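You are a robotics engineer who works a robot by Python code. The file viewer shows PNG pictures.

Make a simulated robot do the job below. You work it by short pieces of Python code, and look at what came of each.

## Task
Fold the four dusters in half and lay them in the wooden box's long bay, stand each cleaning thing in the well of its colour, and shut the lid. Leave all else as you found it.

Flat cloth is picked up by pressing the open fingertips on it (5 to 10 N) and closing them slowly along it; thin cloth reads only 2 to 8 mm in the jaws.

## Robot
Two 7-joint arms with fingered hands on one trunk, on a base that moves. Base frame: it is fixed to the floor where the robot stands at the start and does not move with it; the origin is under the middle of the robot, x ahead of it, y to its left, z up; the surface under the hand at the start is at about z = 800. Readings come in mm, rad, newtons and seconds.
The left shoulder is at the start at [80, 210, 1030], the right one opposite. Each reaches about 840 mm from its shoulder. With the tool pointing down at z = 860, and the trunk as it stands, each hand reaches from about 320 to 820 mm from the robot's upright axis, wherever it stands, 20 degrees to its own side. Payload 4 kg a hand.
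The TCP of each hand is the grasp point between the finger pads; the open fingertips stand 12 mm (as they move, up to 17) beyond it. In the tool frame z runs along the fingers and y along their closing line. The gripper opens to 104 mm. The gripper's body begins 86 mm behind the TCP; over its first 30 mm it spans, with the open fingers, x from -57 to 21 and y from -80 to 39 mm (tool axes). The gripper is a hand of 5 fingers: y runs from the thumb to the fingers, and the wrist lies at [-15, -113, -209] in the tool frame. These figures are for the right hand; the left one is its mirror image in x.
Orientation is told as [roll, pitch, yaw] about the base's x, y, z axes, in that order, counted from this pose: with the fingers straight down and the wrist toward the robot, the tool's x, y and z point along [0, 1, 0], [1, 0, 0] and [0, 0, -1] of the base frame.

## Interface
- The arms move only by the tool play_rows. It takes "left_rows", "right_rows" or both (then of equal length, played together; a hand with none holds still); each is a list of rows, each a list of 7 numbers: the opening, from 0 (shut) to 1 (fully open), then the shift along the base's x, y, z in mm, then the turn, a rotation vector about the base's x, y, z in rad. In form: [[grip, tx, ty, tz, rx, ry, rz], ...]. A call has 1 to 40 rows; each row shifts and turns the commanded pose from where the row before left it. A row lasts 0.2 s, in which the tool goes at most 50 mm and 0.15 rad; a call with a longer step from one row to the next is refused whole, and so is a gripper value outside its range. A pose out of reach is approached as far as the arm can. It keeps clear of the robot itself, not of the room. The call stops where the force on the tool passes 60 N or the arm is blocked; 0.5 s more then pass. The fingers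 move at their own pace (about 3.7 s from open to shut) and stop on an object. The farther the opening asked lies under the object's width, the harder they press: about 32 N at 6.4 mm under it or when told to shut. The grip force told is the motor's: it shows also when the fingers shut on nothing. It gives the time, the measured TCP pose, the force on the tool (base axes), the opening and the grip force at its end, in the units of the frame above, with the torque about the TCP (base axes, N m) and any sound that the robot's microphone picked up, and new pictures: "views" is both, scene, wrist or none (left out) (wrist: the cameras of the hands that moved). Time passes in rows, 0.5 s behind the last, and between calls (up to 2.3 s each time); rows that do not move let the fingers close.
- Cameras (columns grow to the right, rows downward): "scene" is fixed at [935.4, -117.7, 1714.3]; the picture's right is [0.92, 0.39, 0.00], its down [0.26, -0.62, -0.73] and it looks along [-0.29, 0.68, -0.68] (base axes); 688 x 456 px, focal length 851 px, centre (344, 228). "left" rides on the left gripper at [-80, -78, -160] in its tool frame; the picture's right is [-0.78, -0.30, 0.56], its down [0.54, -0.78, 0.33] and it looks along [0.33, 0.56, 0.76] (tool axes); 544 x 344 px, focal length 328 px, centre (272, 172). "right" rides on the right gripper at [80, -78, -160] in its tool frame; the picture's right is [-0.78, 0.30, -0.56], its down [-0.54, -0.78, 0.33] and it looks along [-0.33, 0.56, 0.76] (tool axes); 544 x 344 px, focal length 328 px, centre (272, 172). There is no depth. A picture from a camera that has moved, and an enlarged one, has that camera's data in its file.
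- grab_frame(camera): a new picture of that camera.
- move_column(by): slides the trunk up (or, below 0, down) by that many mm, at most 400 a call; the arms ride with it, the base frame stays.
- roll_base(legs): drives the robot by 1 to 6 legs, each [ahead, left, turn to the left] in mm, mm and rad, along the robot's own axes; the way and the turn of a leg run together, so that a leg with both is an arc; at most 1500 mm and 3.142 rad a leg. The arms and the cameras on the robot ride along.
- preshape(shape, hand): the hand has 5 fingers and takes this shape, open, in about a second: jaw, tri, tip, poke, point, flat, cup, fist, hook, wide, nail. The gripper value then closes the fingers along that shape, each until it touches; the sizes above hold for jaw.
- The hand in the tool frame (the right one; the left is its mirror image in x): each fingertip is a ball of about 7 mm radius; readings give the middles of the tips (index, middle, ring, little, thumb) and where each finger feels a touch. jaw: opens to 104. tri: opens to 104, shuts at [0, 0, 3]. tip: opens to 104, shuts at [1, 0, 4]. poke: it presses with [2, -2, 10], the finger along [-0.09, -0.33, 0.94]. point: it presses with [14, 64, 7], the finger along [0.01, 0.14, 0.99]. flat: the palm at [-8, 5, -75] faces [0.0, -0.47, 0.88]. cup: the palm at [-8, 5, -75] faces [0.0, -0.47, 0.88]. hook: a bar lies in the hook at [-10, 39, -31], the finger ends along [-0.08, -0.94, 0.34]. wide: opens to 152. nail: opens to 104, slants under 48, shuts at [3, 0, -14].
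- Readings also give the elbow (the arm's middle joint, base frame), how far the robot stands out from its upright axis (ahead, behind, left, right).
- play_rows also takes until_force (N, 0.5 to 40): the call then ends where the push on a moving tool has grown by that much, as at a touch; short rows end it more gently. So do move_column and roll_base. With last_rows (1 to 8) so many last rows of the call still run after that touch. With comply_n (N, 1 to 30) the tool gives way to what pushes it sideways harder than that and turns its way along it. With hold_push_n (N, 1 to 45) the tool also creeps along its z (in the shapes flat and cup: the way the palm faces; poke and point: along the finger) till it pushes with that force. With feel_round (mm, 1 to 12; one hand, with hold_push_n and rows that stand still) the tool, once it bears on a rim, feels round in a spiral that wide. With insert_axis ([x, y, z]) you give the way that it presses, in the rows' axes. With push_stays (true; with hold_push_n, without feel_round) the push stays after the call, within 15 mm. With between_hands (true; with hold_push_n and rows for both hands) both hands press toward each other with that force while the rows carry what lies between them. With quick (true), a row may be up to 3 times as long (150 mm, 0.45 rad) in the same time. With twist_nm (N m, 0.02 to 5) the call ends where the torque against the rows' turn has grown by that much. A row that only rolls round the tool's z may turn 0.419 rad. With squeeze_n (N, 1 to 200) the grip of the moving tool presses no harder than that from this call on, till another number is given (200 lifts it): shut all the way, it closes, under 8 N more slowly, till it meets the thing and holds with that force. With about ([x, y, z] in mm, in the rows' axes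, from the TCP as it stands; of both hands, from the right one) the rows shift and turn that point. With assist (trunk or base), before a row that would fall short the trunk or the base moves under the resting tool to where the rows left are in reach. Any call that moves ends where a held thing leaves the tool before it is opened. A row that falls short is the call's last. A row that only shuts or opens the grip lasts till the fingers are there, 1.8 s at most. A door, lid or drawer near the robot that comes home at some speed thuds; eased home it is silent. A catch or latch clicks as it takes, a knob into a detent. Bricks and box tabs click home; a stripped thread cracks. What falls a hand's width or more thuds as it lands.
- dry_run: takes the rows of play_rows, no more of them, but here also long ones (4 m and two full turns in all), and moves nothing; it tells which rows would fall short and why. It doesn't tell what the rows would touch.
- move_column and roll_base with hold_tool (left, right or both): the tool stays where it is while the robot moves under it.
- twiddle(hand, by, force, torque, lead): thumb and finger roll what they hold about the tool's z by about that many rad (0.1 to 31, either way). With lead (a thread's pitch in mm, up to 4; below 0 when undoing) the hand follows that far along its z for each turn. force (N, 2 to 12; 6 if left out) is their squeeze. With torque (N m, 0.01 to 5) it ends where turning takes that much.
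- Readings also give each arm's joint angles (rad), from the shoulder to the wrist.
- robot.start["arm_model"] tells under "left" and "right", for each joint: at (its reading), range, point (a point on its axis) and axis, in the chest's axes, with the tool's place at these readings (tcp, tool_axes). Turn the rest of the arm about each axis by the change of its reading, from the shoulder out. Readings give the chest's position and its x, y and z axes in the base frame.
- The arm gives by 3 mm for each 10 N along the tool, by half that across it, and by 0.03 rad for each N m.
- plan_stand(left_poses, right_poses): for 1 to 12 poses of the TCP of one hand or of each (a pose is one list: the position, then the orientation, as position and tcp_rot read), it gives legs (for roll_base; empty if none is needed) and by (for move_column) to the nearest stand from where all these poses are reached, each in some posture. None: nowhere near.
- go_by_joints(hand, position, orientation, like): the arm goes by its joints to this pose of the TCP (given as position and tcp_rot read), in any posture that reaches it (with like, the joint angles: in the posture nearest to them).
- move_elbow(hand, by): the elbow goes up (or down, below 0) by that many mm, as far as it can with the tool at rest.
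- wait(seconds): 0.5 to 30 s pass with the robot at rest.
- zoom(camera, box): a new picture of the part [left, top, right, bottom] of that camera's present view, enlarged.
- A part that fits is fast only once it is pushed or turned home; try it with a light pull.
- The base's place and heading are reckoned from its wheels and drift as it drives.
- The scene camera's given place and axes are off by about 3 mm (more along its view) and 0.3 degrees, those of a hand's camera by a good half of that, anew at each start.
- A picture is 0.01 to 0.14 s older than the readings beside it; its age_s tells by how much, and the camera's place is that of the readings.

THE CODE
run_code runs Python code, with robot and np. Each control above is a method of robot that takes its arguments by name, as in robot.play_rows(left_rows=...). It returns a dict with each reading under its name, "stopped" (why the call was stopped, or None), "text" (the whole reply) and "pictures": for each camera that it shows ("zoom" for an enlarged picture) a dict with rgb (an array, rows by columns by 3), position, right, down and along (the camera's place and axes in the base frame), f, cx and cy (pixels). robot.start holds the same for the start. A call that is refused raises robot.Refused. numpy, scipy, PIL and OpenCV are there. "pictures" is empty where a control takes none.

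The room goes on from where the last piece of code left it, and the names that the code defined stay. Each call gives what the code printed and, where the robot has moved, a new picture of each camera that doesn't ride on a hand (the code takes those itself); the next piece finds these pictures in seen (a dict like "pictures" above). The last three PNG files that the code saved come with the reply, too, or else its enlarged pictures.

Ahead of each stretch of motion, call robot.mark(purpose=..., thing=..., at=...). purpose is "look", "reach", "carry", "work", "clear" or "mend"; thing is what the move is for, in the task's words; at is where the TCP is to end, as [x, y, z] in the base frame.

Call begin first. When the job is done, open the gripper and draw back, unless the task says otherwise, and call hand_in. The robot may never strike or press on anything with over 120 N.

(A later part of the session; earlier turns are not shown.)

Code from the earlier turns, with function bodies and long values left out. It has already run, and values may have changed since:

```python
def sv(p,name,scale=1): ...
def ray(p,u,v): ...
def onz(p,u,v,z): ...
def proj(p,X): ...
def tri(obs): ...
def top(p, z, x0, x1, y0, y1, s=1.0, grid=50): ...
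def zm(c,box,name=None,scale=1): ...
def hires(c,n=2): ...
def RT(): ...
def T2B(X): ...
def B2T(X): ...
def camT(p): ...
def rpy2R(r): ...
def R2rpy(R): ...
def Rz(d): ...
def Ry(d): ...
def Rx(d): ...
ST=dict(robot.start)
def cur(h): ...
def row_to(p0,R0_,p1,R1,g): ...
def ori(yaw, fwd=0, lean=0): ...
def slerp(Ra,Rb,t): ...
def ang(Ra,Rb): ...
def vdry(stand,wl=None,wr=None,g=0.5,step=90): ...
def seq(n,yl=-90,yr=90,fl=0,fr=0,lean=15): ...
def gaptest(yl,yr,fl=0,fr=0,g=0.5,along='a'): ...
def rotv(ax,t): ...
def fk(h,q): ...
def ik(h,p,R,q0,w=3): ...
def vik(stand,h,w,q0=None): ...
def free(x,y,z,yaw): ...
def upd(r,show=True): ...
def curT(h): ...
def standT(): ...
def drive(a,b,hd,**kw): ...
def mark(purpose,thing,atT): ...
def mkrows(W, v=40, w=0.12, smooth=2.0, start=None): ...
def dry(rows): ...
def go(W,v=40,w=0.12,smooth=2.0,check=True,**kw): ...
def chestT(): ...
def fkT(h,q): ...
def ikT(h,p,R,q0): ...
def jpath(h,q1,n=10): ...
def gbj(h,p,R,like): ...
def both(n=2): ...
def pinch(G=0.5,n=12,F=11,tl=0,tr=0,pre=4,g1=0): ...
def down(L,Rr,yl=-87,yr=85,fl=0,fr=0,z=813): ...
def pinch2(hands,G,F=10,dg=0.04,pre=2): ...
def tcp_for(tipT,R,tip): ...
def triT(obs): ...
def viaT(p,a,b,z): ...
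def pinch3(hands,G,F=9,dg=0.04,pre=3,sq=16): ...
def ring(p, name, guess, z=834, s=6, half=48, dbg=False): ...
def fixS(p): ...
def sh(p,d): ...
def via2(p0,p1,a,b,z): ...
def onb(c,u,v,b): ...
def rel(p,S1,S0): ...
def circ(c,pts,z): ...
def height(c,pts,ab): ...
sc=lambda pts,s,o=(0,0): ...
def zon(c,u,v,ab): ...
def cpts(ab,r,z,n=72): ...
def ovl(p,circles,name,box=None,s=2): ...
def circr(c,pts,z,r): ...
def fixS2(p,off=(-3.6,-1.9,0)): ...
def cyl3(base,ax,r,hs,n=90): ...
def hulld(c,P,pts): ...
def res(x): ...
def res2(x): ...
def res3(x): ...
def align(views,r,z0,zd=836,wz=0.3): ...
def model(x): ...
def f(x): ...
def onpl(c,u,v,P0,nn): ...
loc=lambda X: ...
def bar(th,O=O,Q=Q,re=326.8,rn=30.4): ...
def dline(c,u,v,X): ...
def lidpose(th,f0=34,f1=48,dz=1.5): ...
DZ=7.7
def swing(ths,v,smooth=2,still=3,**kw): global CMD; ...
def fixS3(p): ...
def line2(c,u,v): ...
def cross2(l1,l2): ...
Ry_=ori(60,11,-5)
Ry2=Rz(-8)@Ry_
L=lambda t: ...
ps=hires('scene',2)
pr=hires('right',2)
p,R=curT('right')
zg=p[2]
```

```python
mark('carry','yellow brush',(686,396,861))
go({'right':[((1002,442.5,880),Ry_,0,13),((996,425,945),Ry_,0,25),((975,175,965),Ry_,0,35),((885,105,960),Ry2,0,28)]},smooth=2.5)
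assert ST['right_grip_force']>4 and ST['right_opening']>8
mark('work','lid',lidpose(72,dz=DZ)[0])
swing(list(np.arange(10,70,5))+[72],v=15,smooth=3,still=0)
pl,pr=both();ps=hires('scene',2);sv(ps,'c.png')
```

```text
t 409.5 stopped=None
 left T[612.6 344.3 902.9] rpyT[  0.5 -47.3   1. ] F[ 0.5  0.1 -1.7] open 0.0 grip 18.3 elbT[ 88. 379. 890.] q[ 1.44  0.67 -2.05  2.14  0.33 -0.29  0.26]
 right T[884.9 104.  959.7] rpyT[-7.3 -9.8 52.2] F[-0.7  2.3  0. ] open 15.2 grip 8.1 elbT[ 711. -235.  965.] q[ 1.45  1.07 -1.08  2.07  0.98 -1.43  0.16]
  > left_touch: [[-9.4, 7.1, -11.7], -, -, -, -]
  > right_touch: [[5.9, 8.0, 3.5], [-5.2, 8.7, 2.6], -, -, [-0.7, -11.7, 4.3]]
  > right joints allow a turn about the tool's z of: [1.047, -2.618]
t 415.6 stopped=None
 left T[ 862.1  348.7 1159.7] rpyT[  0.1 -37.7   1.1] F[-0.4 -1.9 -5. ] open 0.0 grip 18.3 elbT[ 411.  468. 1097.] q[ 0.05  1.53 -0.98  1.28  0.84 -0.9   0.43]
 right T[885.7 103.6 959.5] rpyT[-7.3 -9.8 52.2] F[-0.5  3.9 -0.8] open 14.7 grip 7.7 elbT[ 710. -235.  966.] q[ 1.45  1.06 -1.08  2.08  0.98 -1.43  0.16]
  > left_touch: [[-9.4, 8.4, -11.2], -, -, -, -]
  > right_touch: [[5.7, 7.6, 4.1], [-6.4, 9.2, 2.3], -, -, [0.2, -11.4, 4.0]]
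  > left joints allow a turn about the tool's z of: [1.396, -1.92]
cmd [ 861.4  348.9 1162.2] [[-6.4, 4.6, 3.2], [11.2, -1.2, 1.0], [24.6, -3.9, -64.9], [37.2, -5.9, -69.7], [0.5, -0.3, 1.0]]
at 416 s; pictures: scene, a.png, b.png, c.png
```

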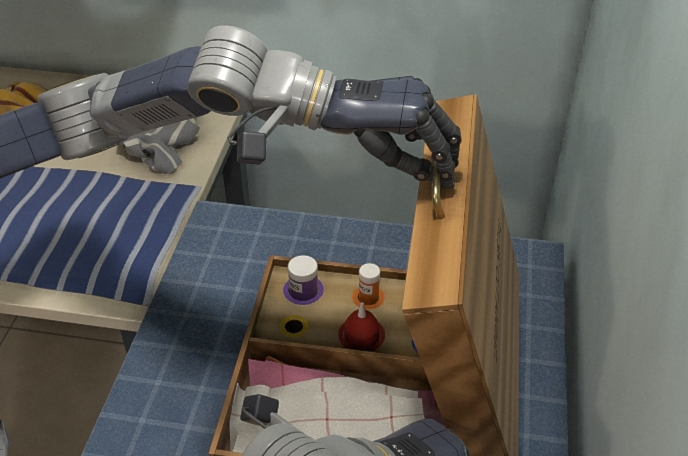

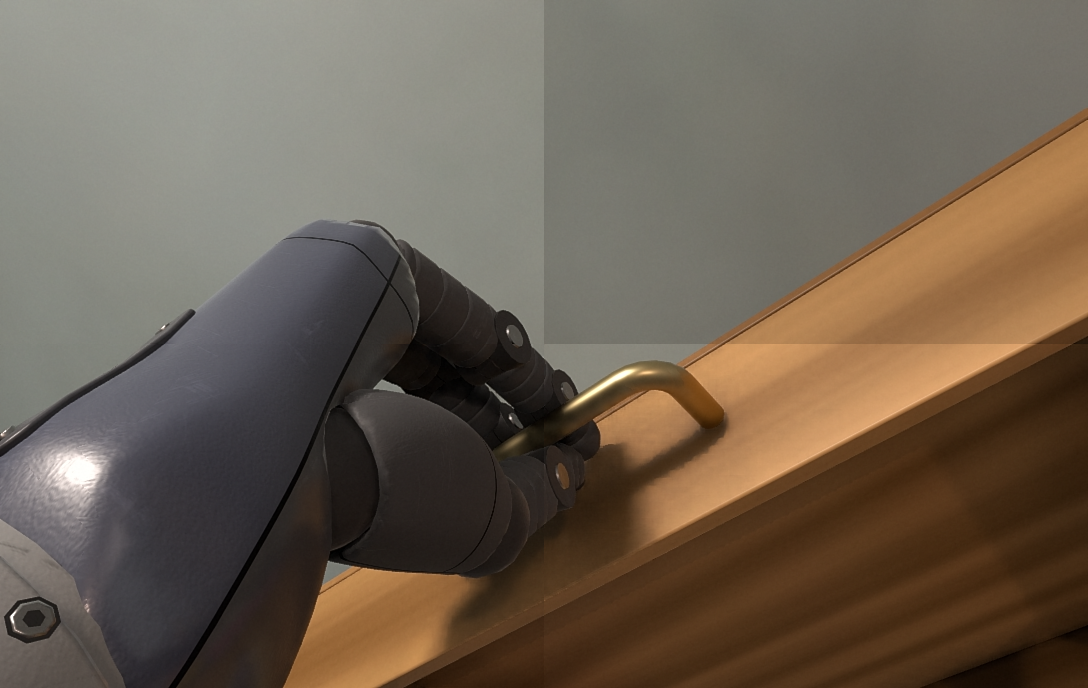

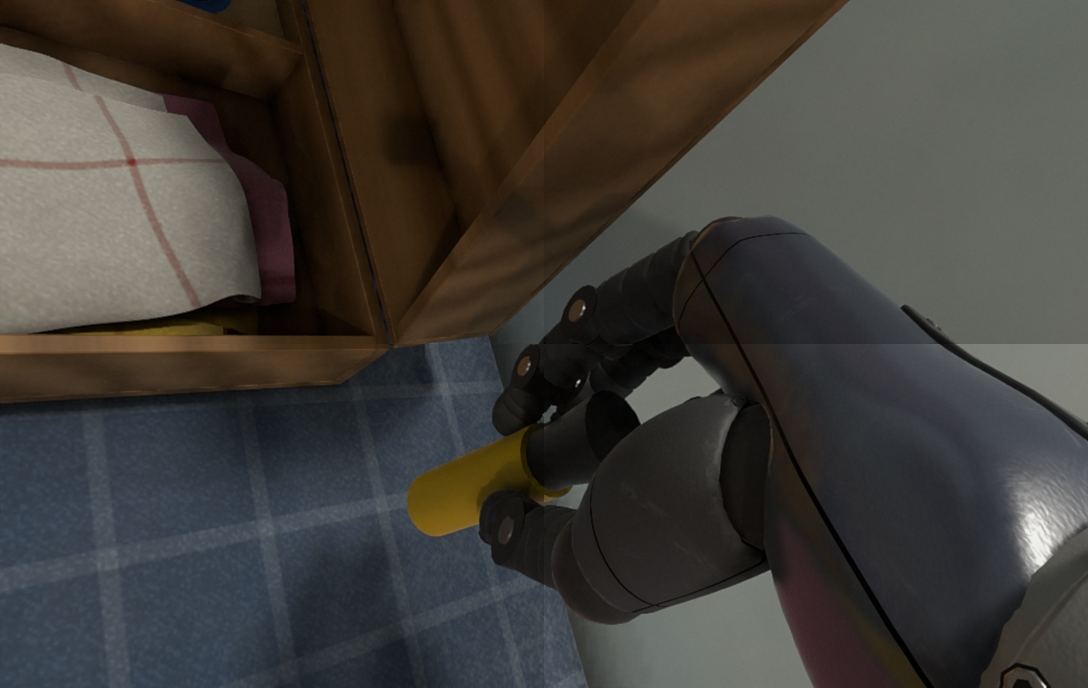

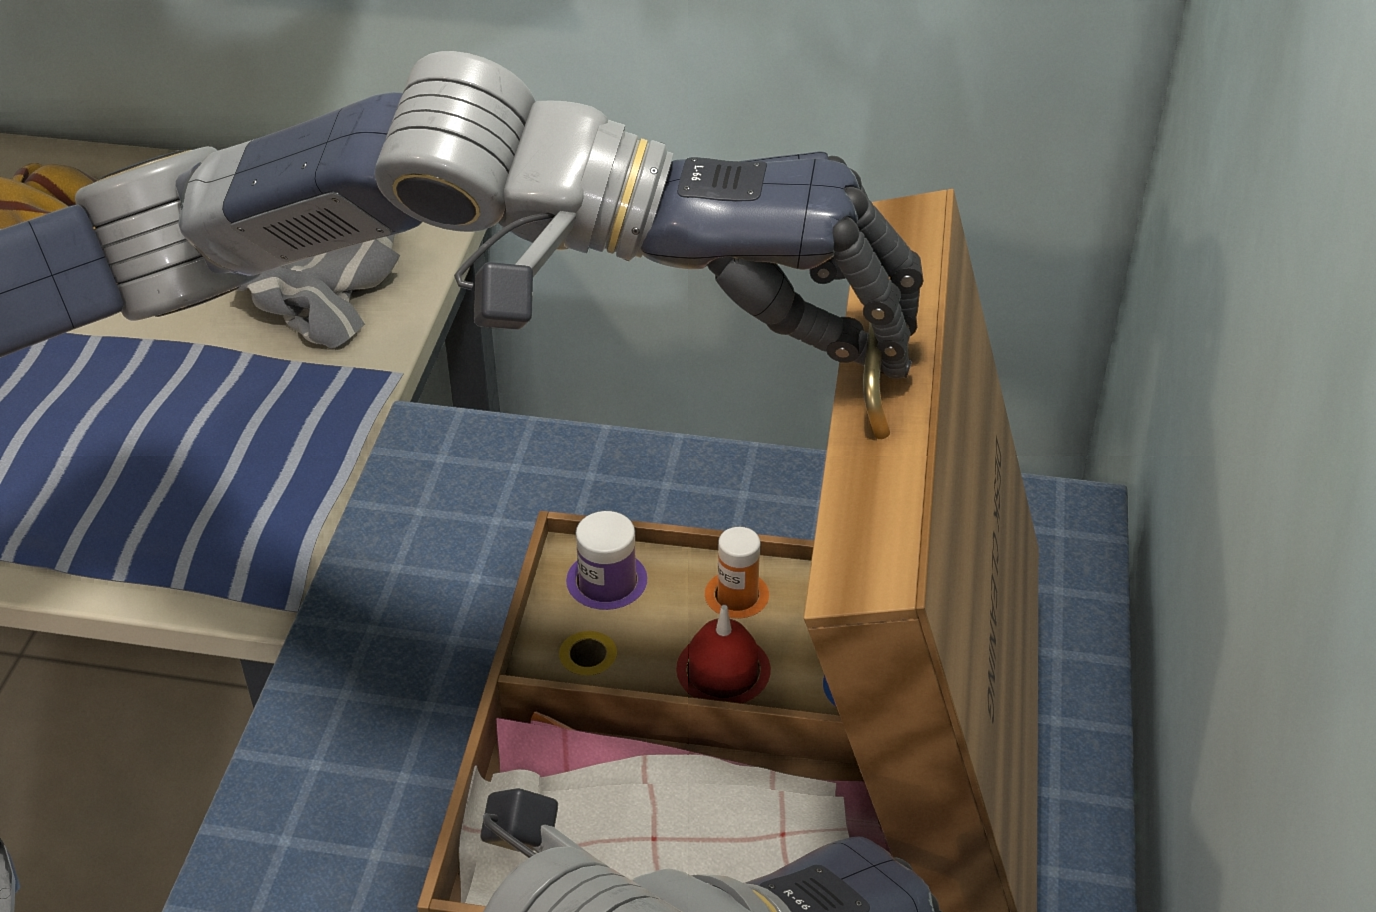

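```python
mark('carry','yellow brush',(685.5,395,861))
go({'right':[((810,122,955),Ry2,0,24),((768,220,945),Ry2,0,26),((695,375,935),Ry2,0,30),((685.5,395,920),Ry2,0,14),((685.5,395,898),Ry2,0,9)]},smooth=2.5)
pr=hires('right',2);cr=camT(pr);p,R=curT('right');print(ST['right_fingertips'])
o=p[:2]+[0.6,0.2]
print(ovl(pr,[(o,10.9,p[2]-(zg-802)),(o,10.9,p[2]+860-zg),(o,11.7,p[2]+886-zg),((686,395.3),19.3,836)],'a.png',s=4))
zs=zm('scene',[262,280,332,350],'b.png',1.5)
```

```text
t 420.3 stopped=None
 left T[ 861.4  349.  1159.7] rpyT[  0.2 -37.8   1.1] F[-0.3 -2.7 -5.1] open 0.0 grip 17.9 elbT[ 409.  470. 1099.] q[ 0.05  1.54 -0.99  1.29  0.85 -0.89  0.44]
 right T[684.6 395.9 898.5] rpyT[-7.3 -9.8 52.2] F[-0.7  2.8  0.6] open 15.2 grip 7.8 elbT[762.  63. 995.] q[ 0.24  1.16 -1.34  1.75  0.37 -1.66  1.09]
  > left_touch: [[-8.5, 8.9, -11.2], -, -, -, -]
  > right_touch: [[6.2, 6.9, 2.6], [-6.4, 8.9, 2.7], -, -, [-0.3, -11.8, 4.1]]
  > right joints allow a turn about the tool's z of: [2.094, -3.665]
[[8.7, 12.5, 4.3], [-8.7, 12.7, 4.2], [-25.3, -4.1, -65.7], [-36.7, -5.2, -70.6], [-0.1, -16.5, 3.0]]
(324, 352, 4)
at 420 s; pictures: scene, a.png, b.png
```

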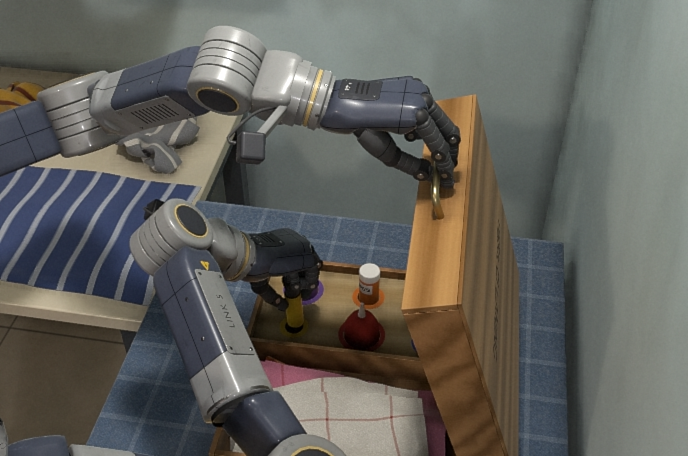

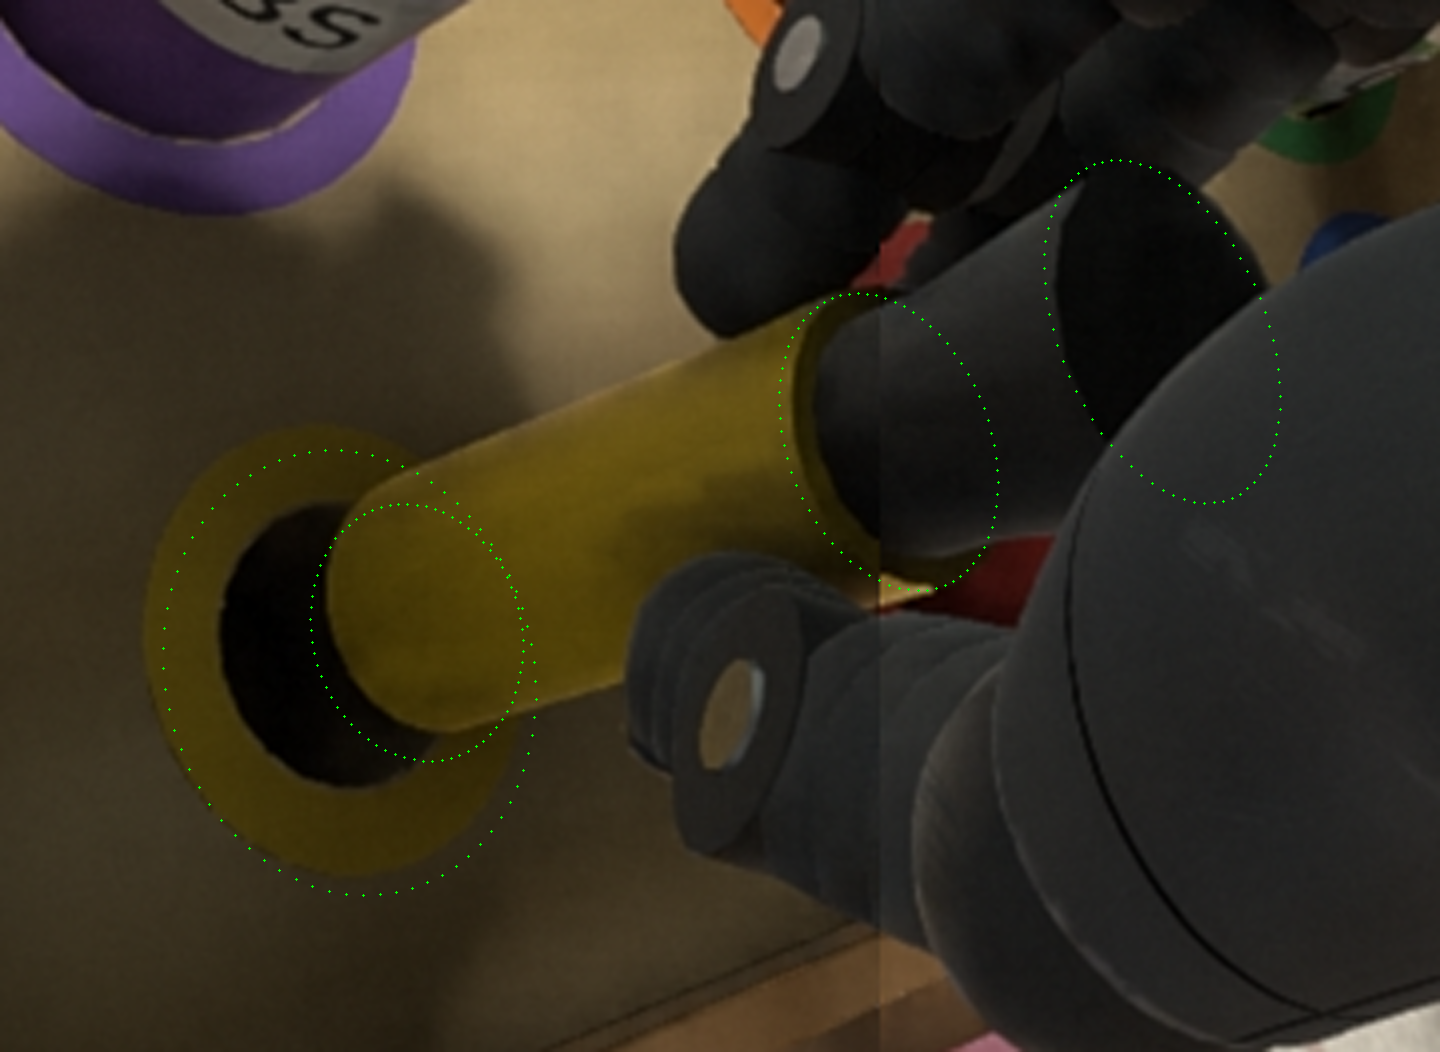

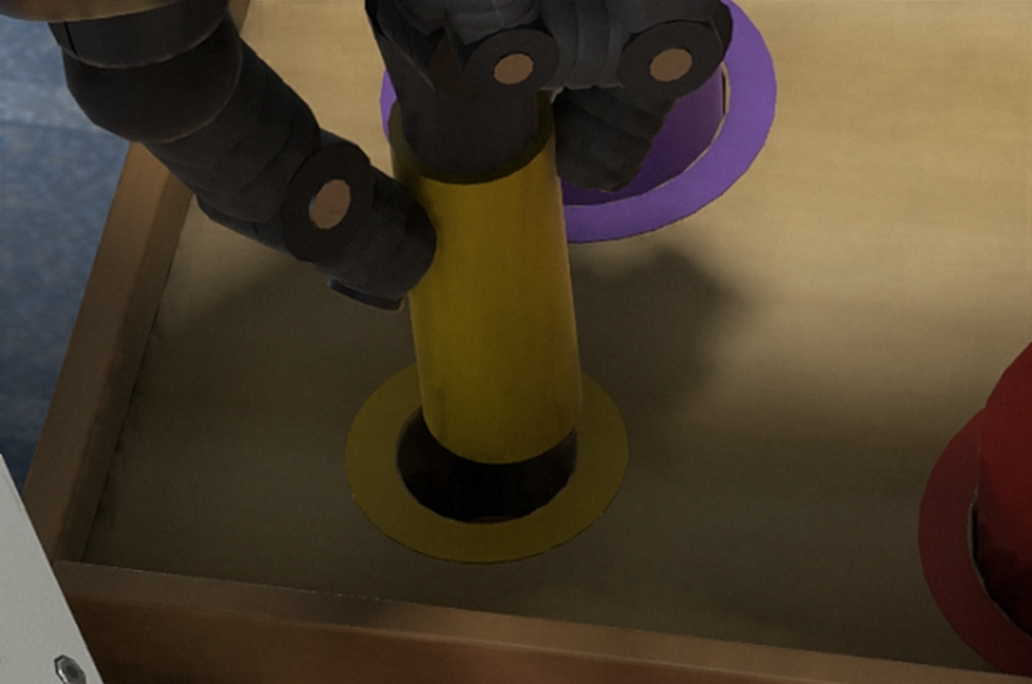

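```python
o3=(324,352);cs=camT(fixS3(zs))
V=[(cr,sc([(415,464),(370,435),(315,425),(240,445),(175,510),(146,600),(150,690),(190,780),(260,850),(350,877),(430,860),(495,795),(514,735)],4,o3),sc([(375,490),(340,525),(326,580),(335,640),(365,692),(410,725),(455,733)],4,o3)),
   (cs,sc([(412,366),(365,402),(346,460),(365,515),(420,552),(485,563),(555,548),(605,510),(629,450),(612,400)],1.5),sc([(423,410),(435,437),(465,457),(500,464),(540,456),(568,435),(581,405)],1.5))]
x=align(V,10.9,p[2]-(zg-802))
T_=[(cr,V[0][1],sc([(850,293),(812,320),(793,385),(800,460),(830,530),(875,575),(935,588)],4,o3)),(cs,V[1][1],sc([(390,125),(400,158),(430,178),(470,184),(515,174),(545,150),(555,115)],1.5))]
x2=align(T_,10.9,p[2]+860-zg)
```

```text
rings [array([684.9, 397.4,  19.6]), array([685.6, 396.8,  19.4])] bases [array([687.4, 398.2,  11. ]), array([688.1, 397.4,  10.8])] offsets [array([2.4, 0.8]), array([2.4, 0.7])]
offset,z [  2.42   0.75 846.43] res 0.17
rings [array([684.9, 397.4,  19.6]), array([685.6, 396.8,  19.4])] bases [array([686.3, 396. ,  11. ]), array([686.6, 395.7,  10.9])] offsets [array([ 1.3, -1.4]), array([ 1. , -1.1])]
offset,z [  1.04  -1.37 904.74] res 0.27
at 420 s; pictures: none, as the robot has not moved
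```

```python
t0=p[:2]-[2.3,0.6];t1=t0+[0.5,0.8]
mark('carry','yellow brush',(*t1,862))
go({'right':[((*t0,897),Ry2,0,1.3),((*t0,885),Ry2,0,4),((*t1,862),Ry2,0,5)]},smooth=1,until_force=6)
pr=hires('right',2);cr=camT(pr);p,R=curT('right');print(ST['right_fingertips'])
print(ovl(pr,[((684.9,397.4),10.9,p[2]+860-zg),((684.9,397.4),19.4,836)],'a.png',s=4))
zs=zm('scene',[262,280,332,350],'b.png',1.2)
```

```text
t 423.0 stopped=None
 left T[ 861.4  349.  1159.7] rpyT[  0.1 -37.8   1.1] F[-0.3 -2.6 -5. ] open 0.0 grip 18.0 elbT[ 409.  470. 1099.] q[ 0.05  1.54 -0.99  1.29  0.85 -0.89  0.44]
 right T[683.  396.7 861.9] rpyT[-7.3 -9.8 52.2] F[0.4 1.9 1.7] open 15.2 grip 7.7 elbT[757.  54. 979.] q[ 0.26  1.09 -1.41  1.73  0.3  -1.59  1.12]
  > left_touch: [[-8.7, 8.3, -11.0], -, -, -, -]
  > right_touch: [[6.0, 7.6, 3.0], [-5.6, 9.8, 3.6], -, -, [0.0, -11.7, 4.1]]
  > right joints allow a turn about the tool's z of: [0.698, -3.665]
[[8.7, 12.5, 4.3], [-8.7, 12.7, 4.2], [-25.3, -4.1, -65.7], [-36.7, -5.2, -70.6], [-0.1, -16.5, 3.0]]
(389, 383, 4)
at 423 s; pictures: scene, a.png, b.png
```

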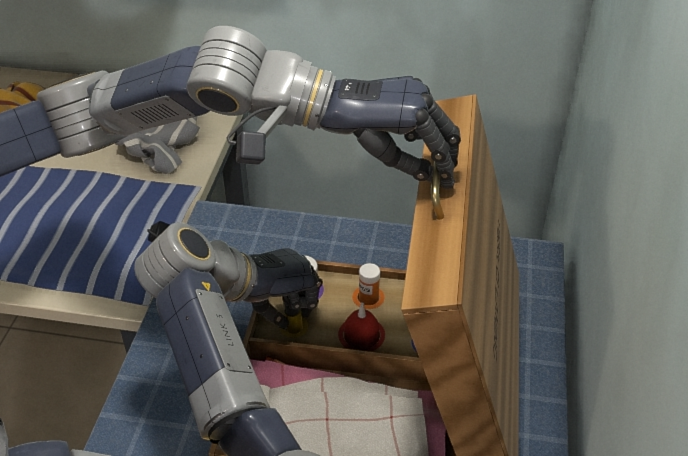

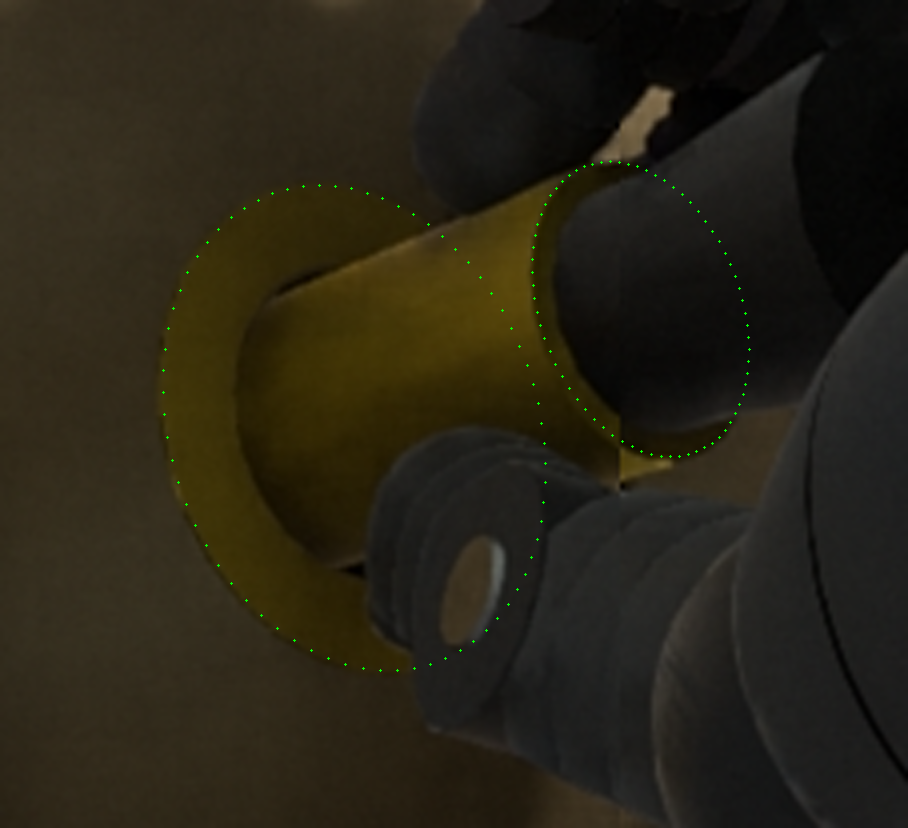

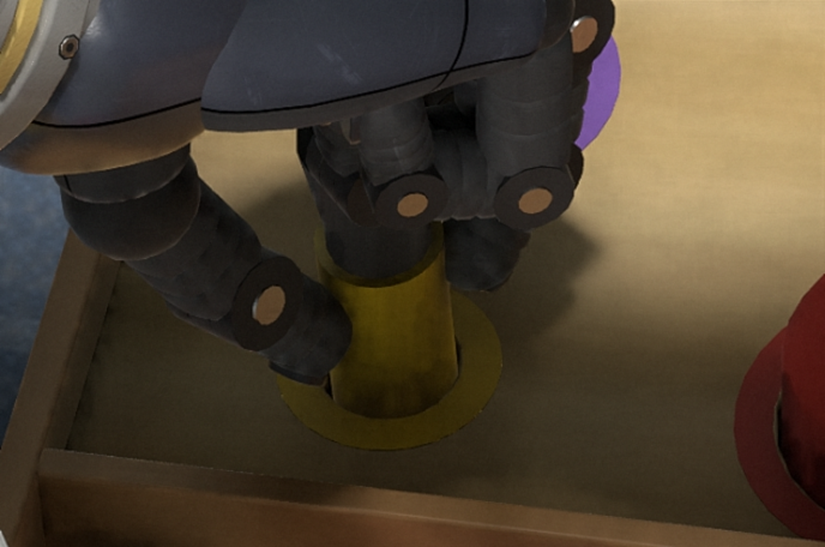

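```python
mark('clear','yellow brush',(850,0,985))
p,R=curT('right')
go({'right':[(p+[0,0,.3],Ry2,0.33,0.05),(p+[0.5,0,16],Ry2,0.34,7),(p+[0.5,0,62],Ry2,0.36,15),((700,350,950),Ry2,0.5,25),((770,200,965),Ry2,0.6,32),((850,0,985),Ry2,0.6,35)]},smooth=2)
ps=hires('scene',2);sv(ps,'c.png');pr=hires('right',2);sv(pr,'b.png')
zs=zm('scene',[225,235,415,365],'a.png',1.8)
```

```text
t 429.7 stopped=None
 left T[ 861.7  349.2 1159.6] rpyT[  0.1 -37.8   1.2] F[ 0.  -1.2 -5.1] open 0.0 grip 18.0 elbT[ 409.  470. 1098.] q[ 0.05  1.54 -0.99  1.28  0.85 -0.89  0.44]
 right T[849.4  -0.7 984.9] rpyT[-6.9 -9.9 51.8] F[-0.1  1.3 -0.3] open 61.4 grip 0.1 elbT[ 646. -257.  930.] q[ 1.72  0.94 -0.8   2.19  1.24 -1.67 -0.11]
  > left_touch: [[-10.2, 6.1, -11.2], -, -, -, [-0.9, 0.9, -4.3]]
  > right joints allow a turn about the tool's z of: [1.571, -2.443]
at 430 s; pictures: scene, c.png, b.png, a.png
```

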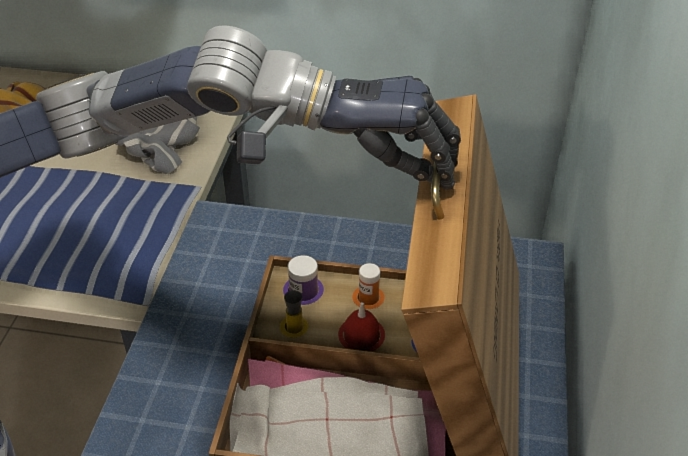

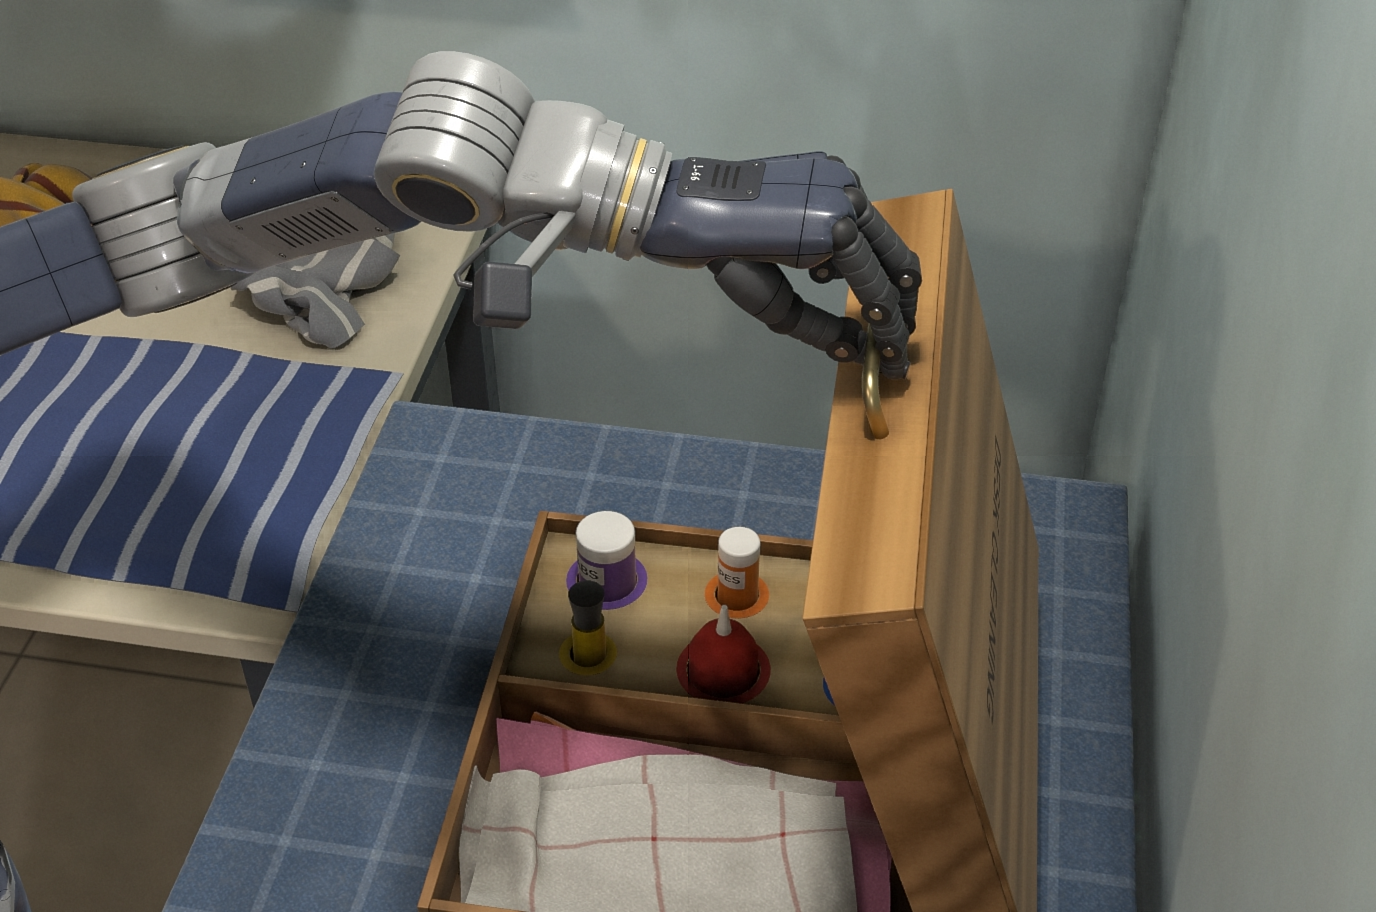

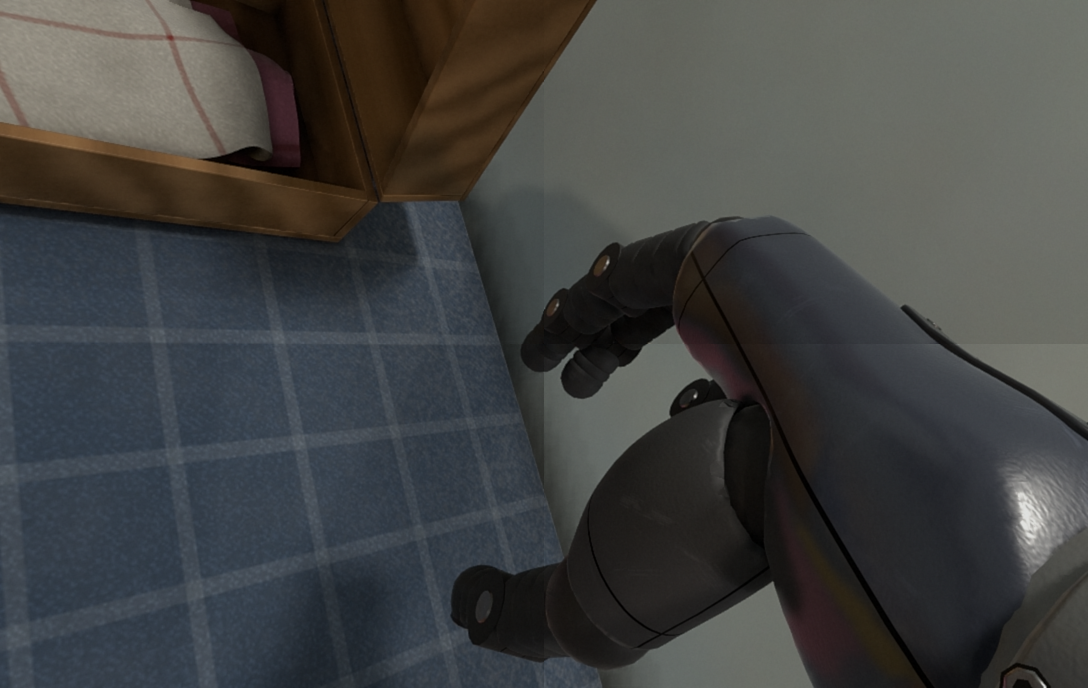

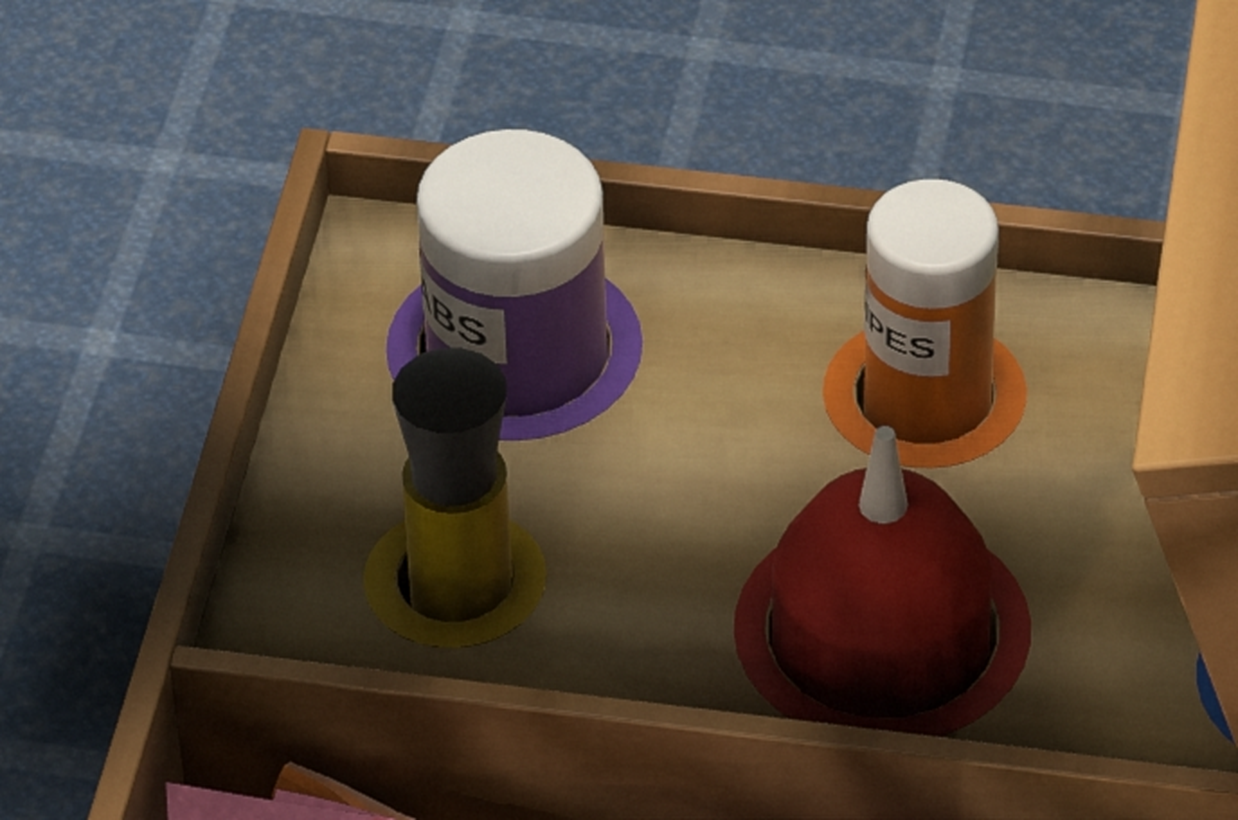

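```python
c=camT(fixS3(zs));print('brush top',height(c,sc([(393,392),(410,360),(450,348),(490,360),(507,392),(490,422),(450,432),(410,422)],1.8),np.array([686.5,396.8])))
mark('work','lid',lidpose(0,dz=DZ)[0])
swing(list(np.arange(68,9,-5))+[6,3],v=14,smooth=3,still=0)
pl,pr=both();ps=hires('scene',2);sv(ps,'c.png')
```

```text
brush top (np.float64(895.1), array([686.9, 396.9,  11.7]))
t 436.4 stopped=None
 left T[610.7 344.5 893.5] rpyT[ -0.2 -47.7   1.6] F[ 3.8 -0.4 -1.1] open 0.0 grip 17.4 elbT[ 83. 373. 890.] q[ 1.49  0.67 -2.1   2.12  0.34 -0.25  0.23]
 right T[850.   -0.1 984.6] rpyT[-6.9 -9.9 51.8] F[0.6 2.4 0.8] open 61.4 grip 0.1 elbT[ 647. -258.  930.] q[ 1.71  0.94 -0.81  2.18  1.23 -1.67 -0.11]
  > left_touch: [[-11.1, 8.5, -11.9], -, -, -, [-0.9, 2.1, -5.5]]
  > left joints allow a turn about the tool's z of: [1.222, -0.349]
cmd [611.1 343.6 892.2] [[-9.7, 5.9, 3.9], [11.6, -2.7, -0.7], [24.6, -3.9, -64.9], [37.2, -5.9, -69.7], [-1.1, 1.1, 0.3]]
at 436 s; pictures: scene, a.png, b.png, c.png
```

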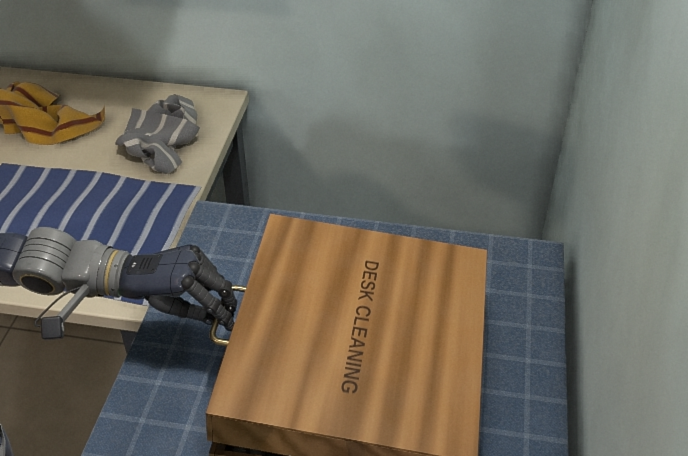

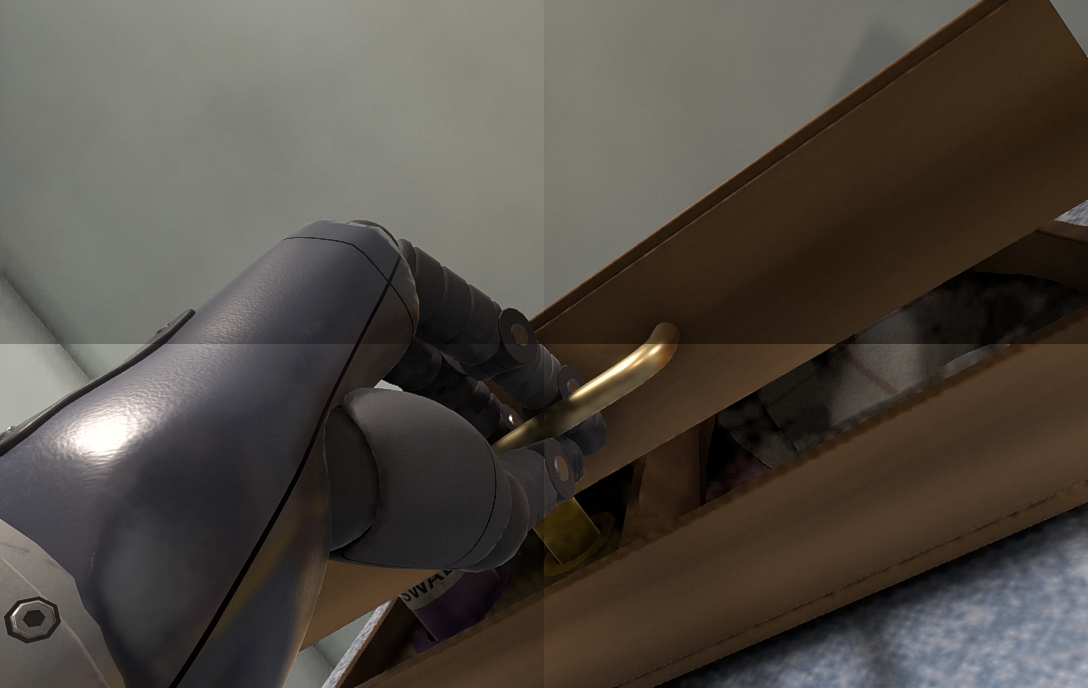

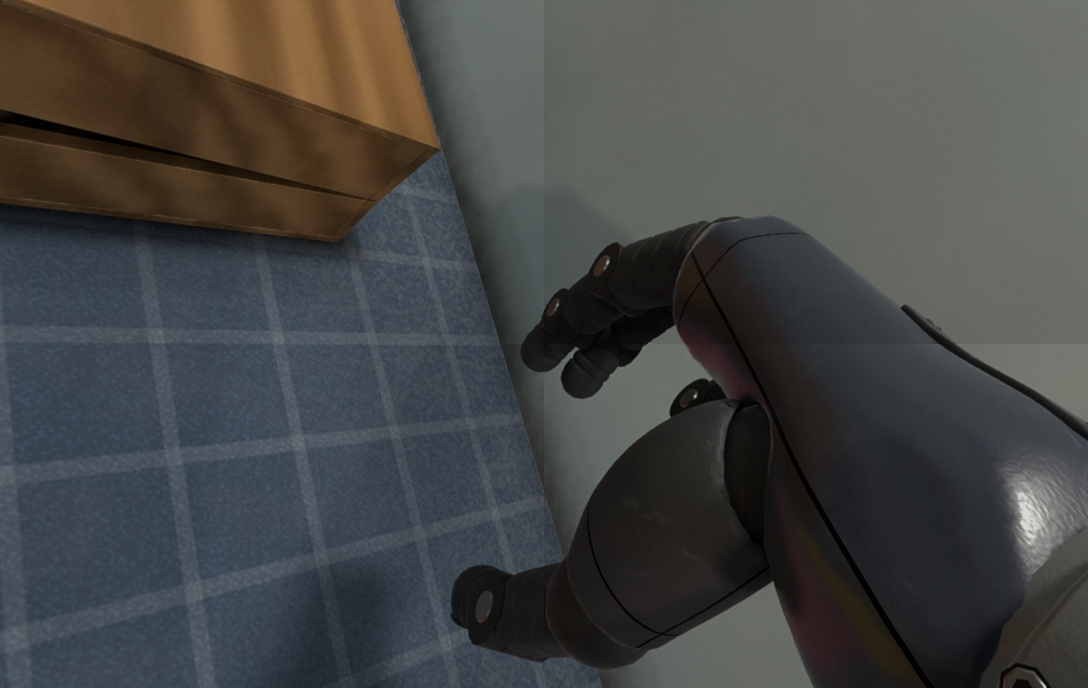

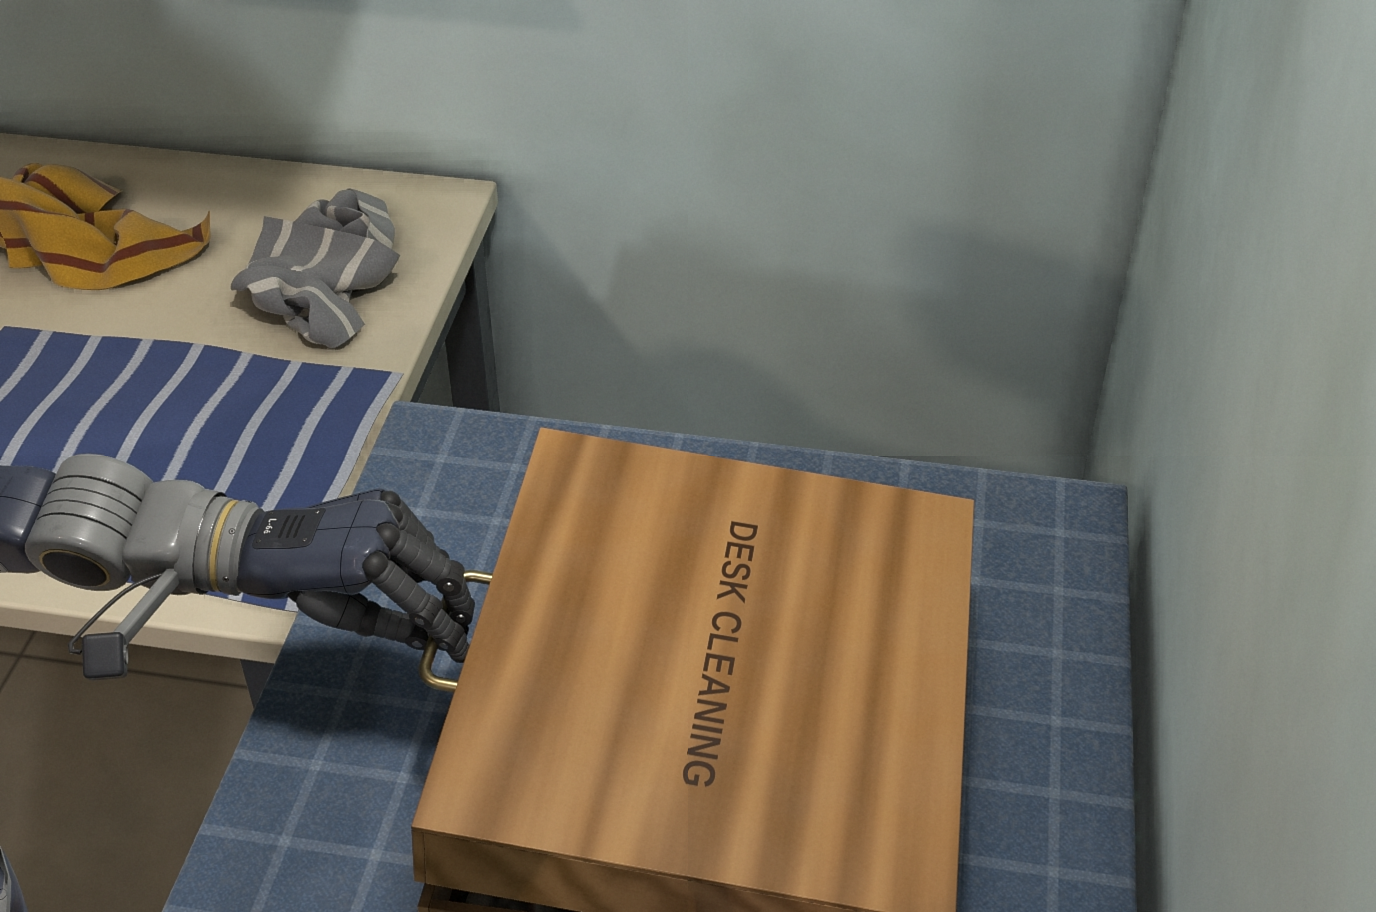

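```python
O2=np.array([929.3,348.8,850.])
swing([1.5,0,-1,-2.3],v=3,smooth=1,still=0,until_force=5)
pl,pr=both();zs=zm('scene',[195,395,275,456],'c.png',1.5)
```

```text
t 439.5 stopped=stopped in row 12 (left hand): the force on the tool changed by as much as was asked; the commanded pose now lies on the row's line, as far along as the tool got
 left T[608.3 344.4 864.9] rpyT[ -0.2 -48.4   1.4] F[ 1.9 -1.1 -0.9] open 0.0 grip 18.6 elbT[ 76. 364. 890.] q[ 1.55  0.66 -2.2   2.05  0.31 -0.12  0.21]
 right T[849.7   0.1 984.7] rpyT[-6.9 -9.9 51.8] F[0.6 2.4 0.6] open 61.4 grip 0.1 elbT[ 647. -258.  930.] q[ 1.71  0.94 -0.81  2.18  1.23 -1.66 -0.11]
  > left_touch: [[-10.5, 9.3, -14.0], -, -, -, -]
  > left joints allow a turn about the tool's z of: [1.571, -0.175]
  > stopped in row 12 (left hand): the force on the tool changed by as much as was asked; the commanded pose now lies on the row's line, as far along as the tool got
cmd [609.3 343.5 862.2] [[-9.7, 5.9, 3.9], [11.6, -2.7, -0.7], [24.6, -3.9, -64.9], [37.2, -5.9, -69.7], [-1.1, 1.1, 0.3]]
at 440 s; pictures: scene, a.png, b.png, c.png
```

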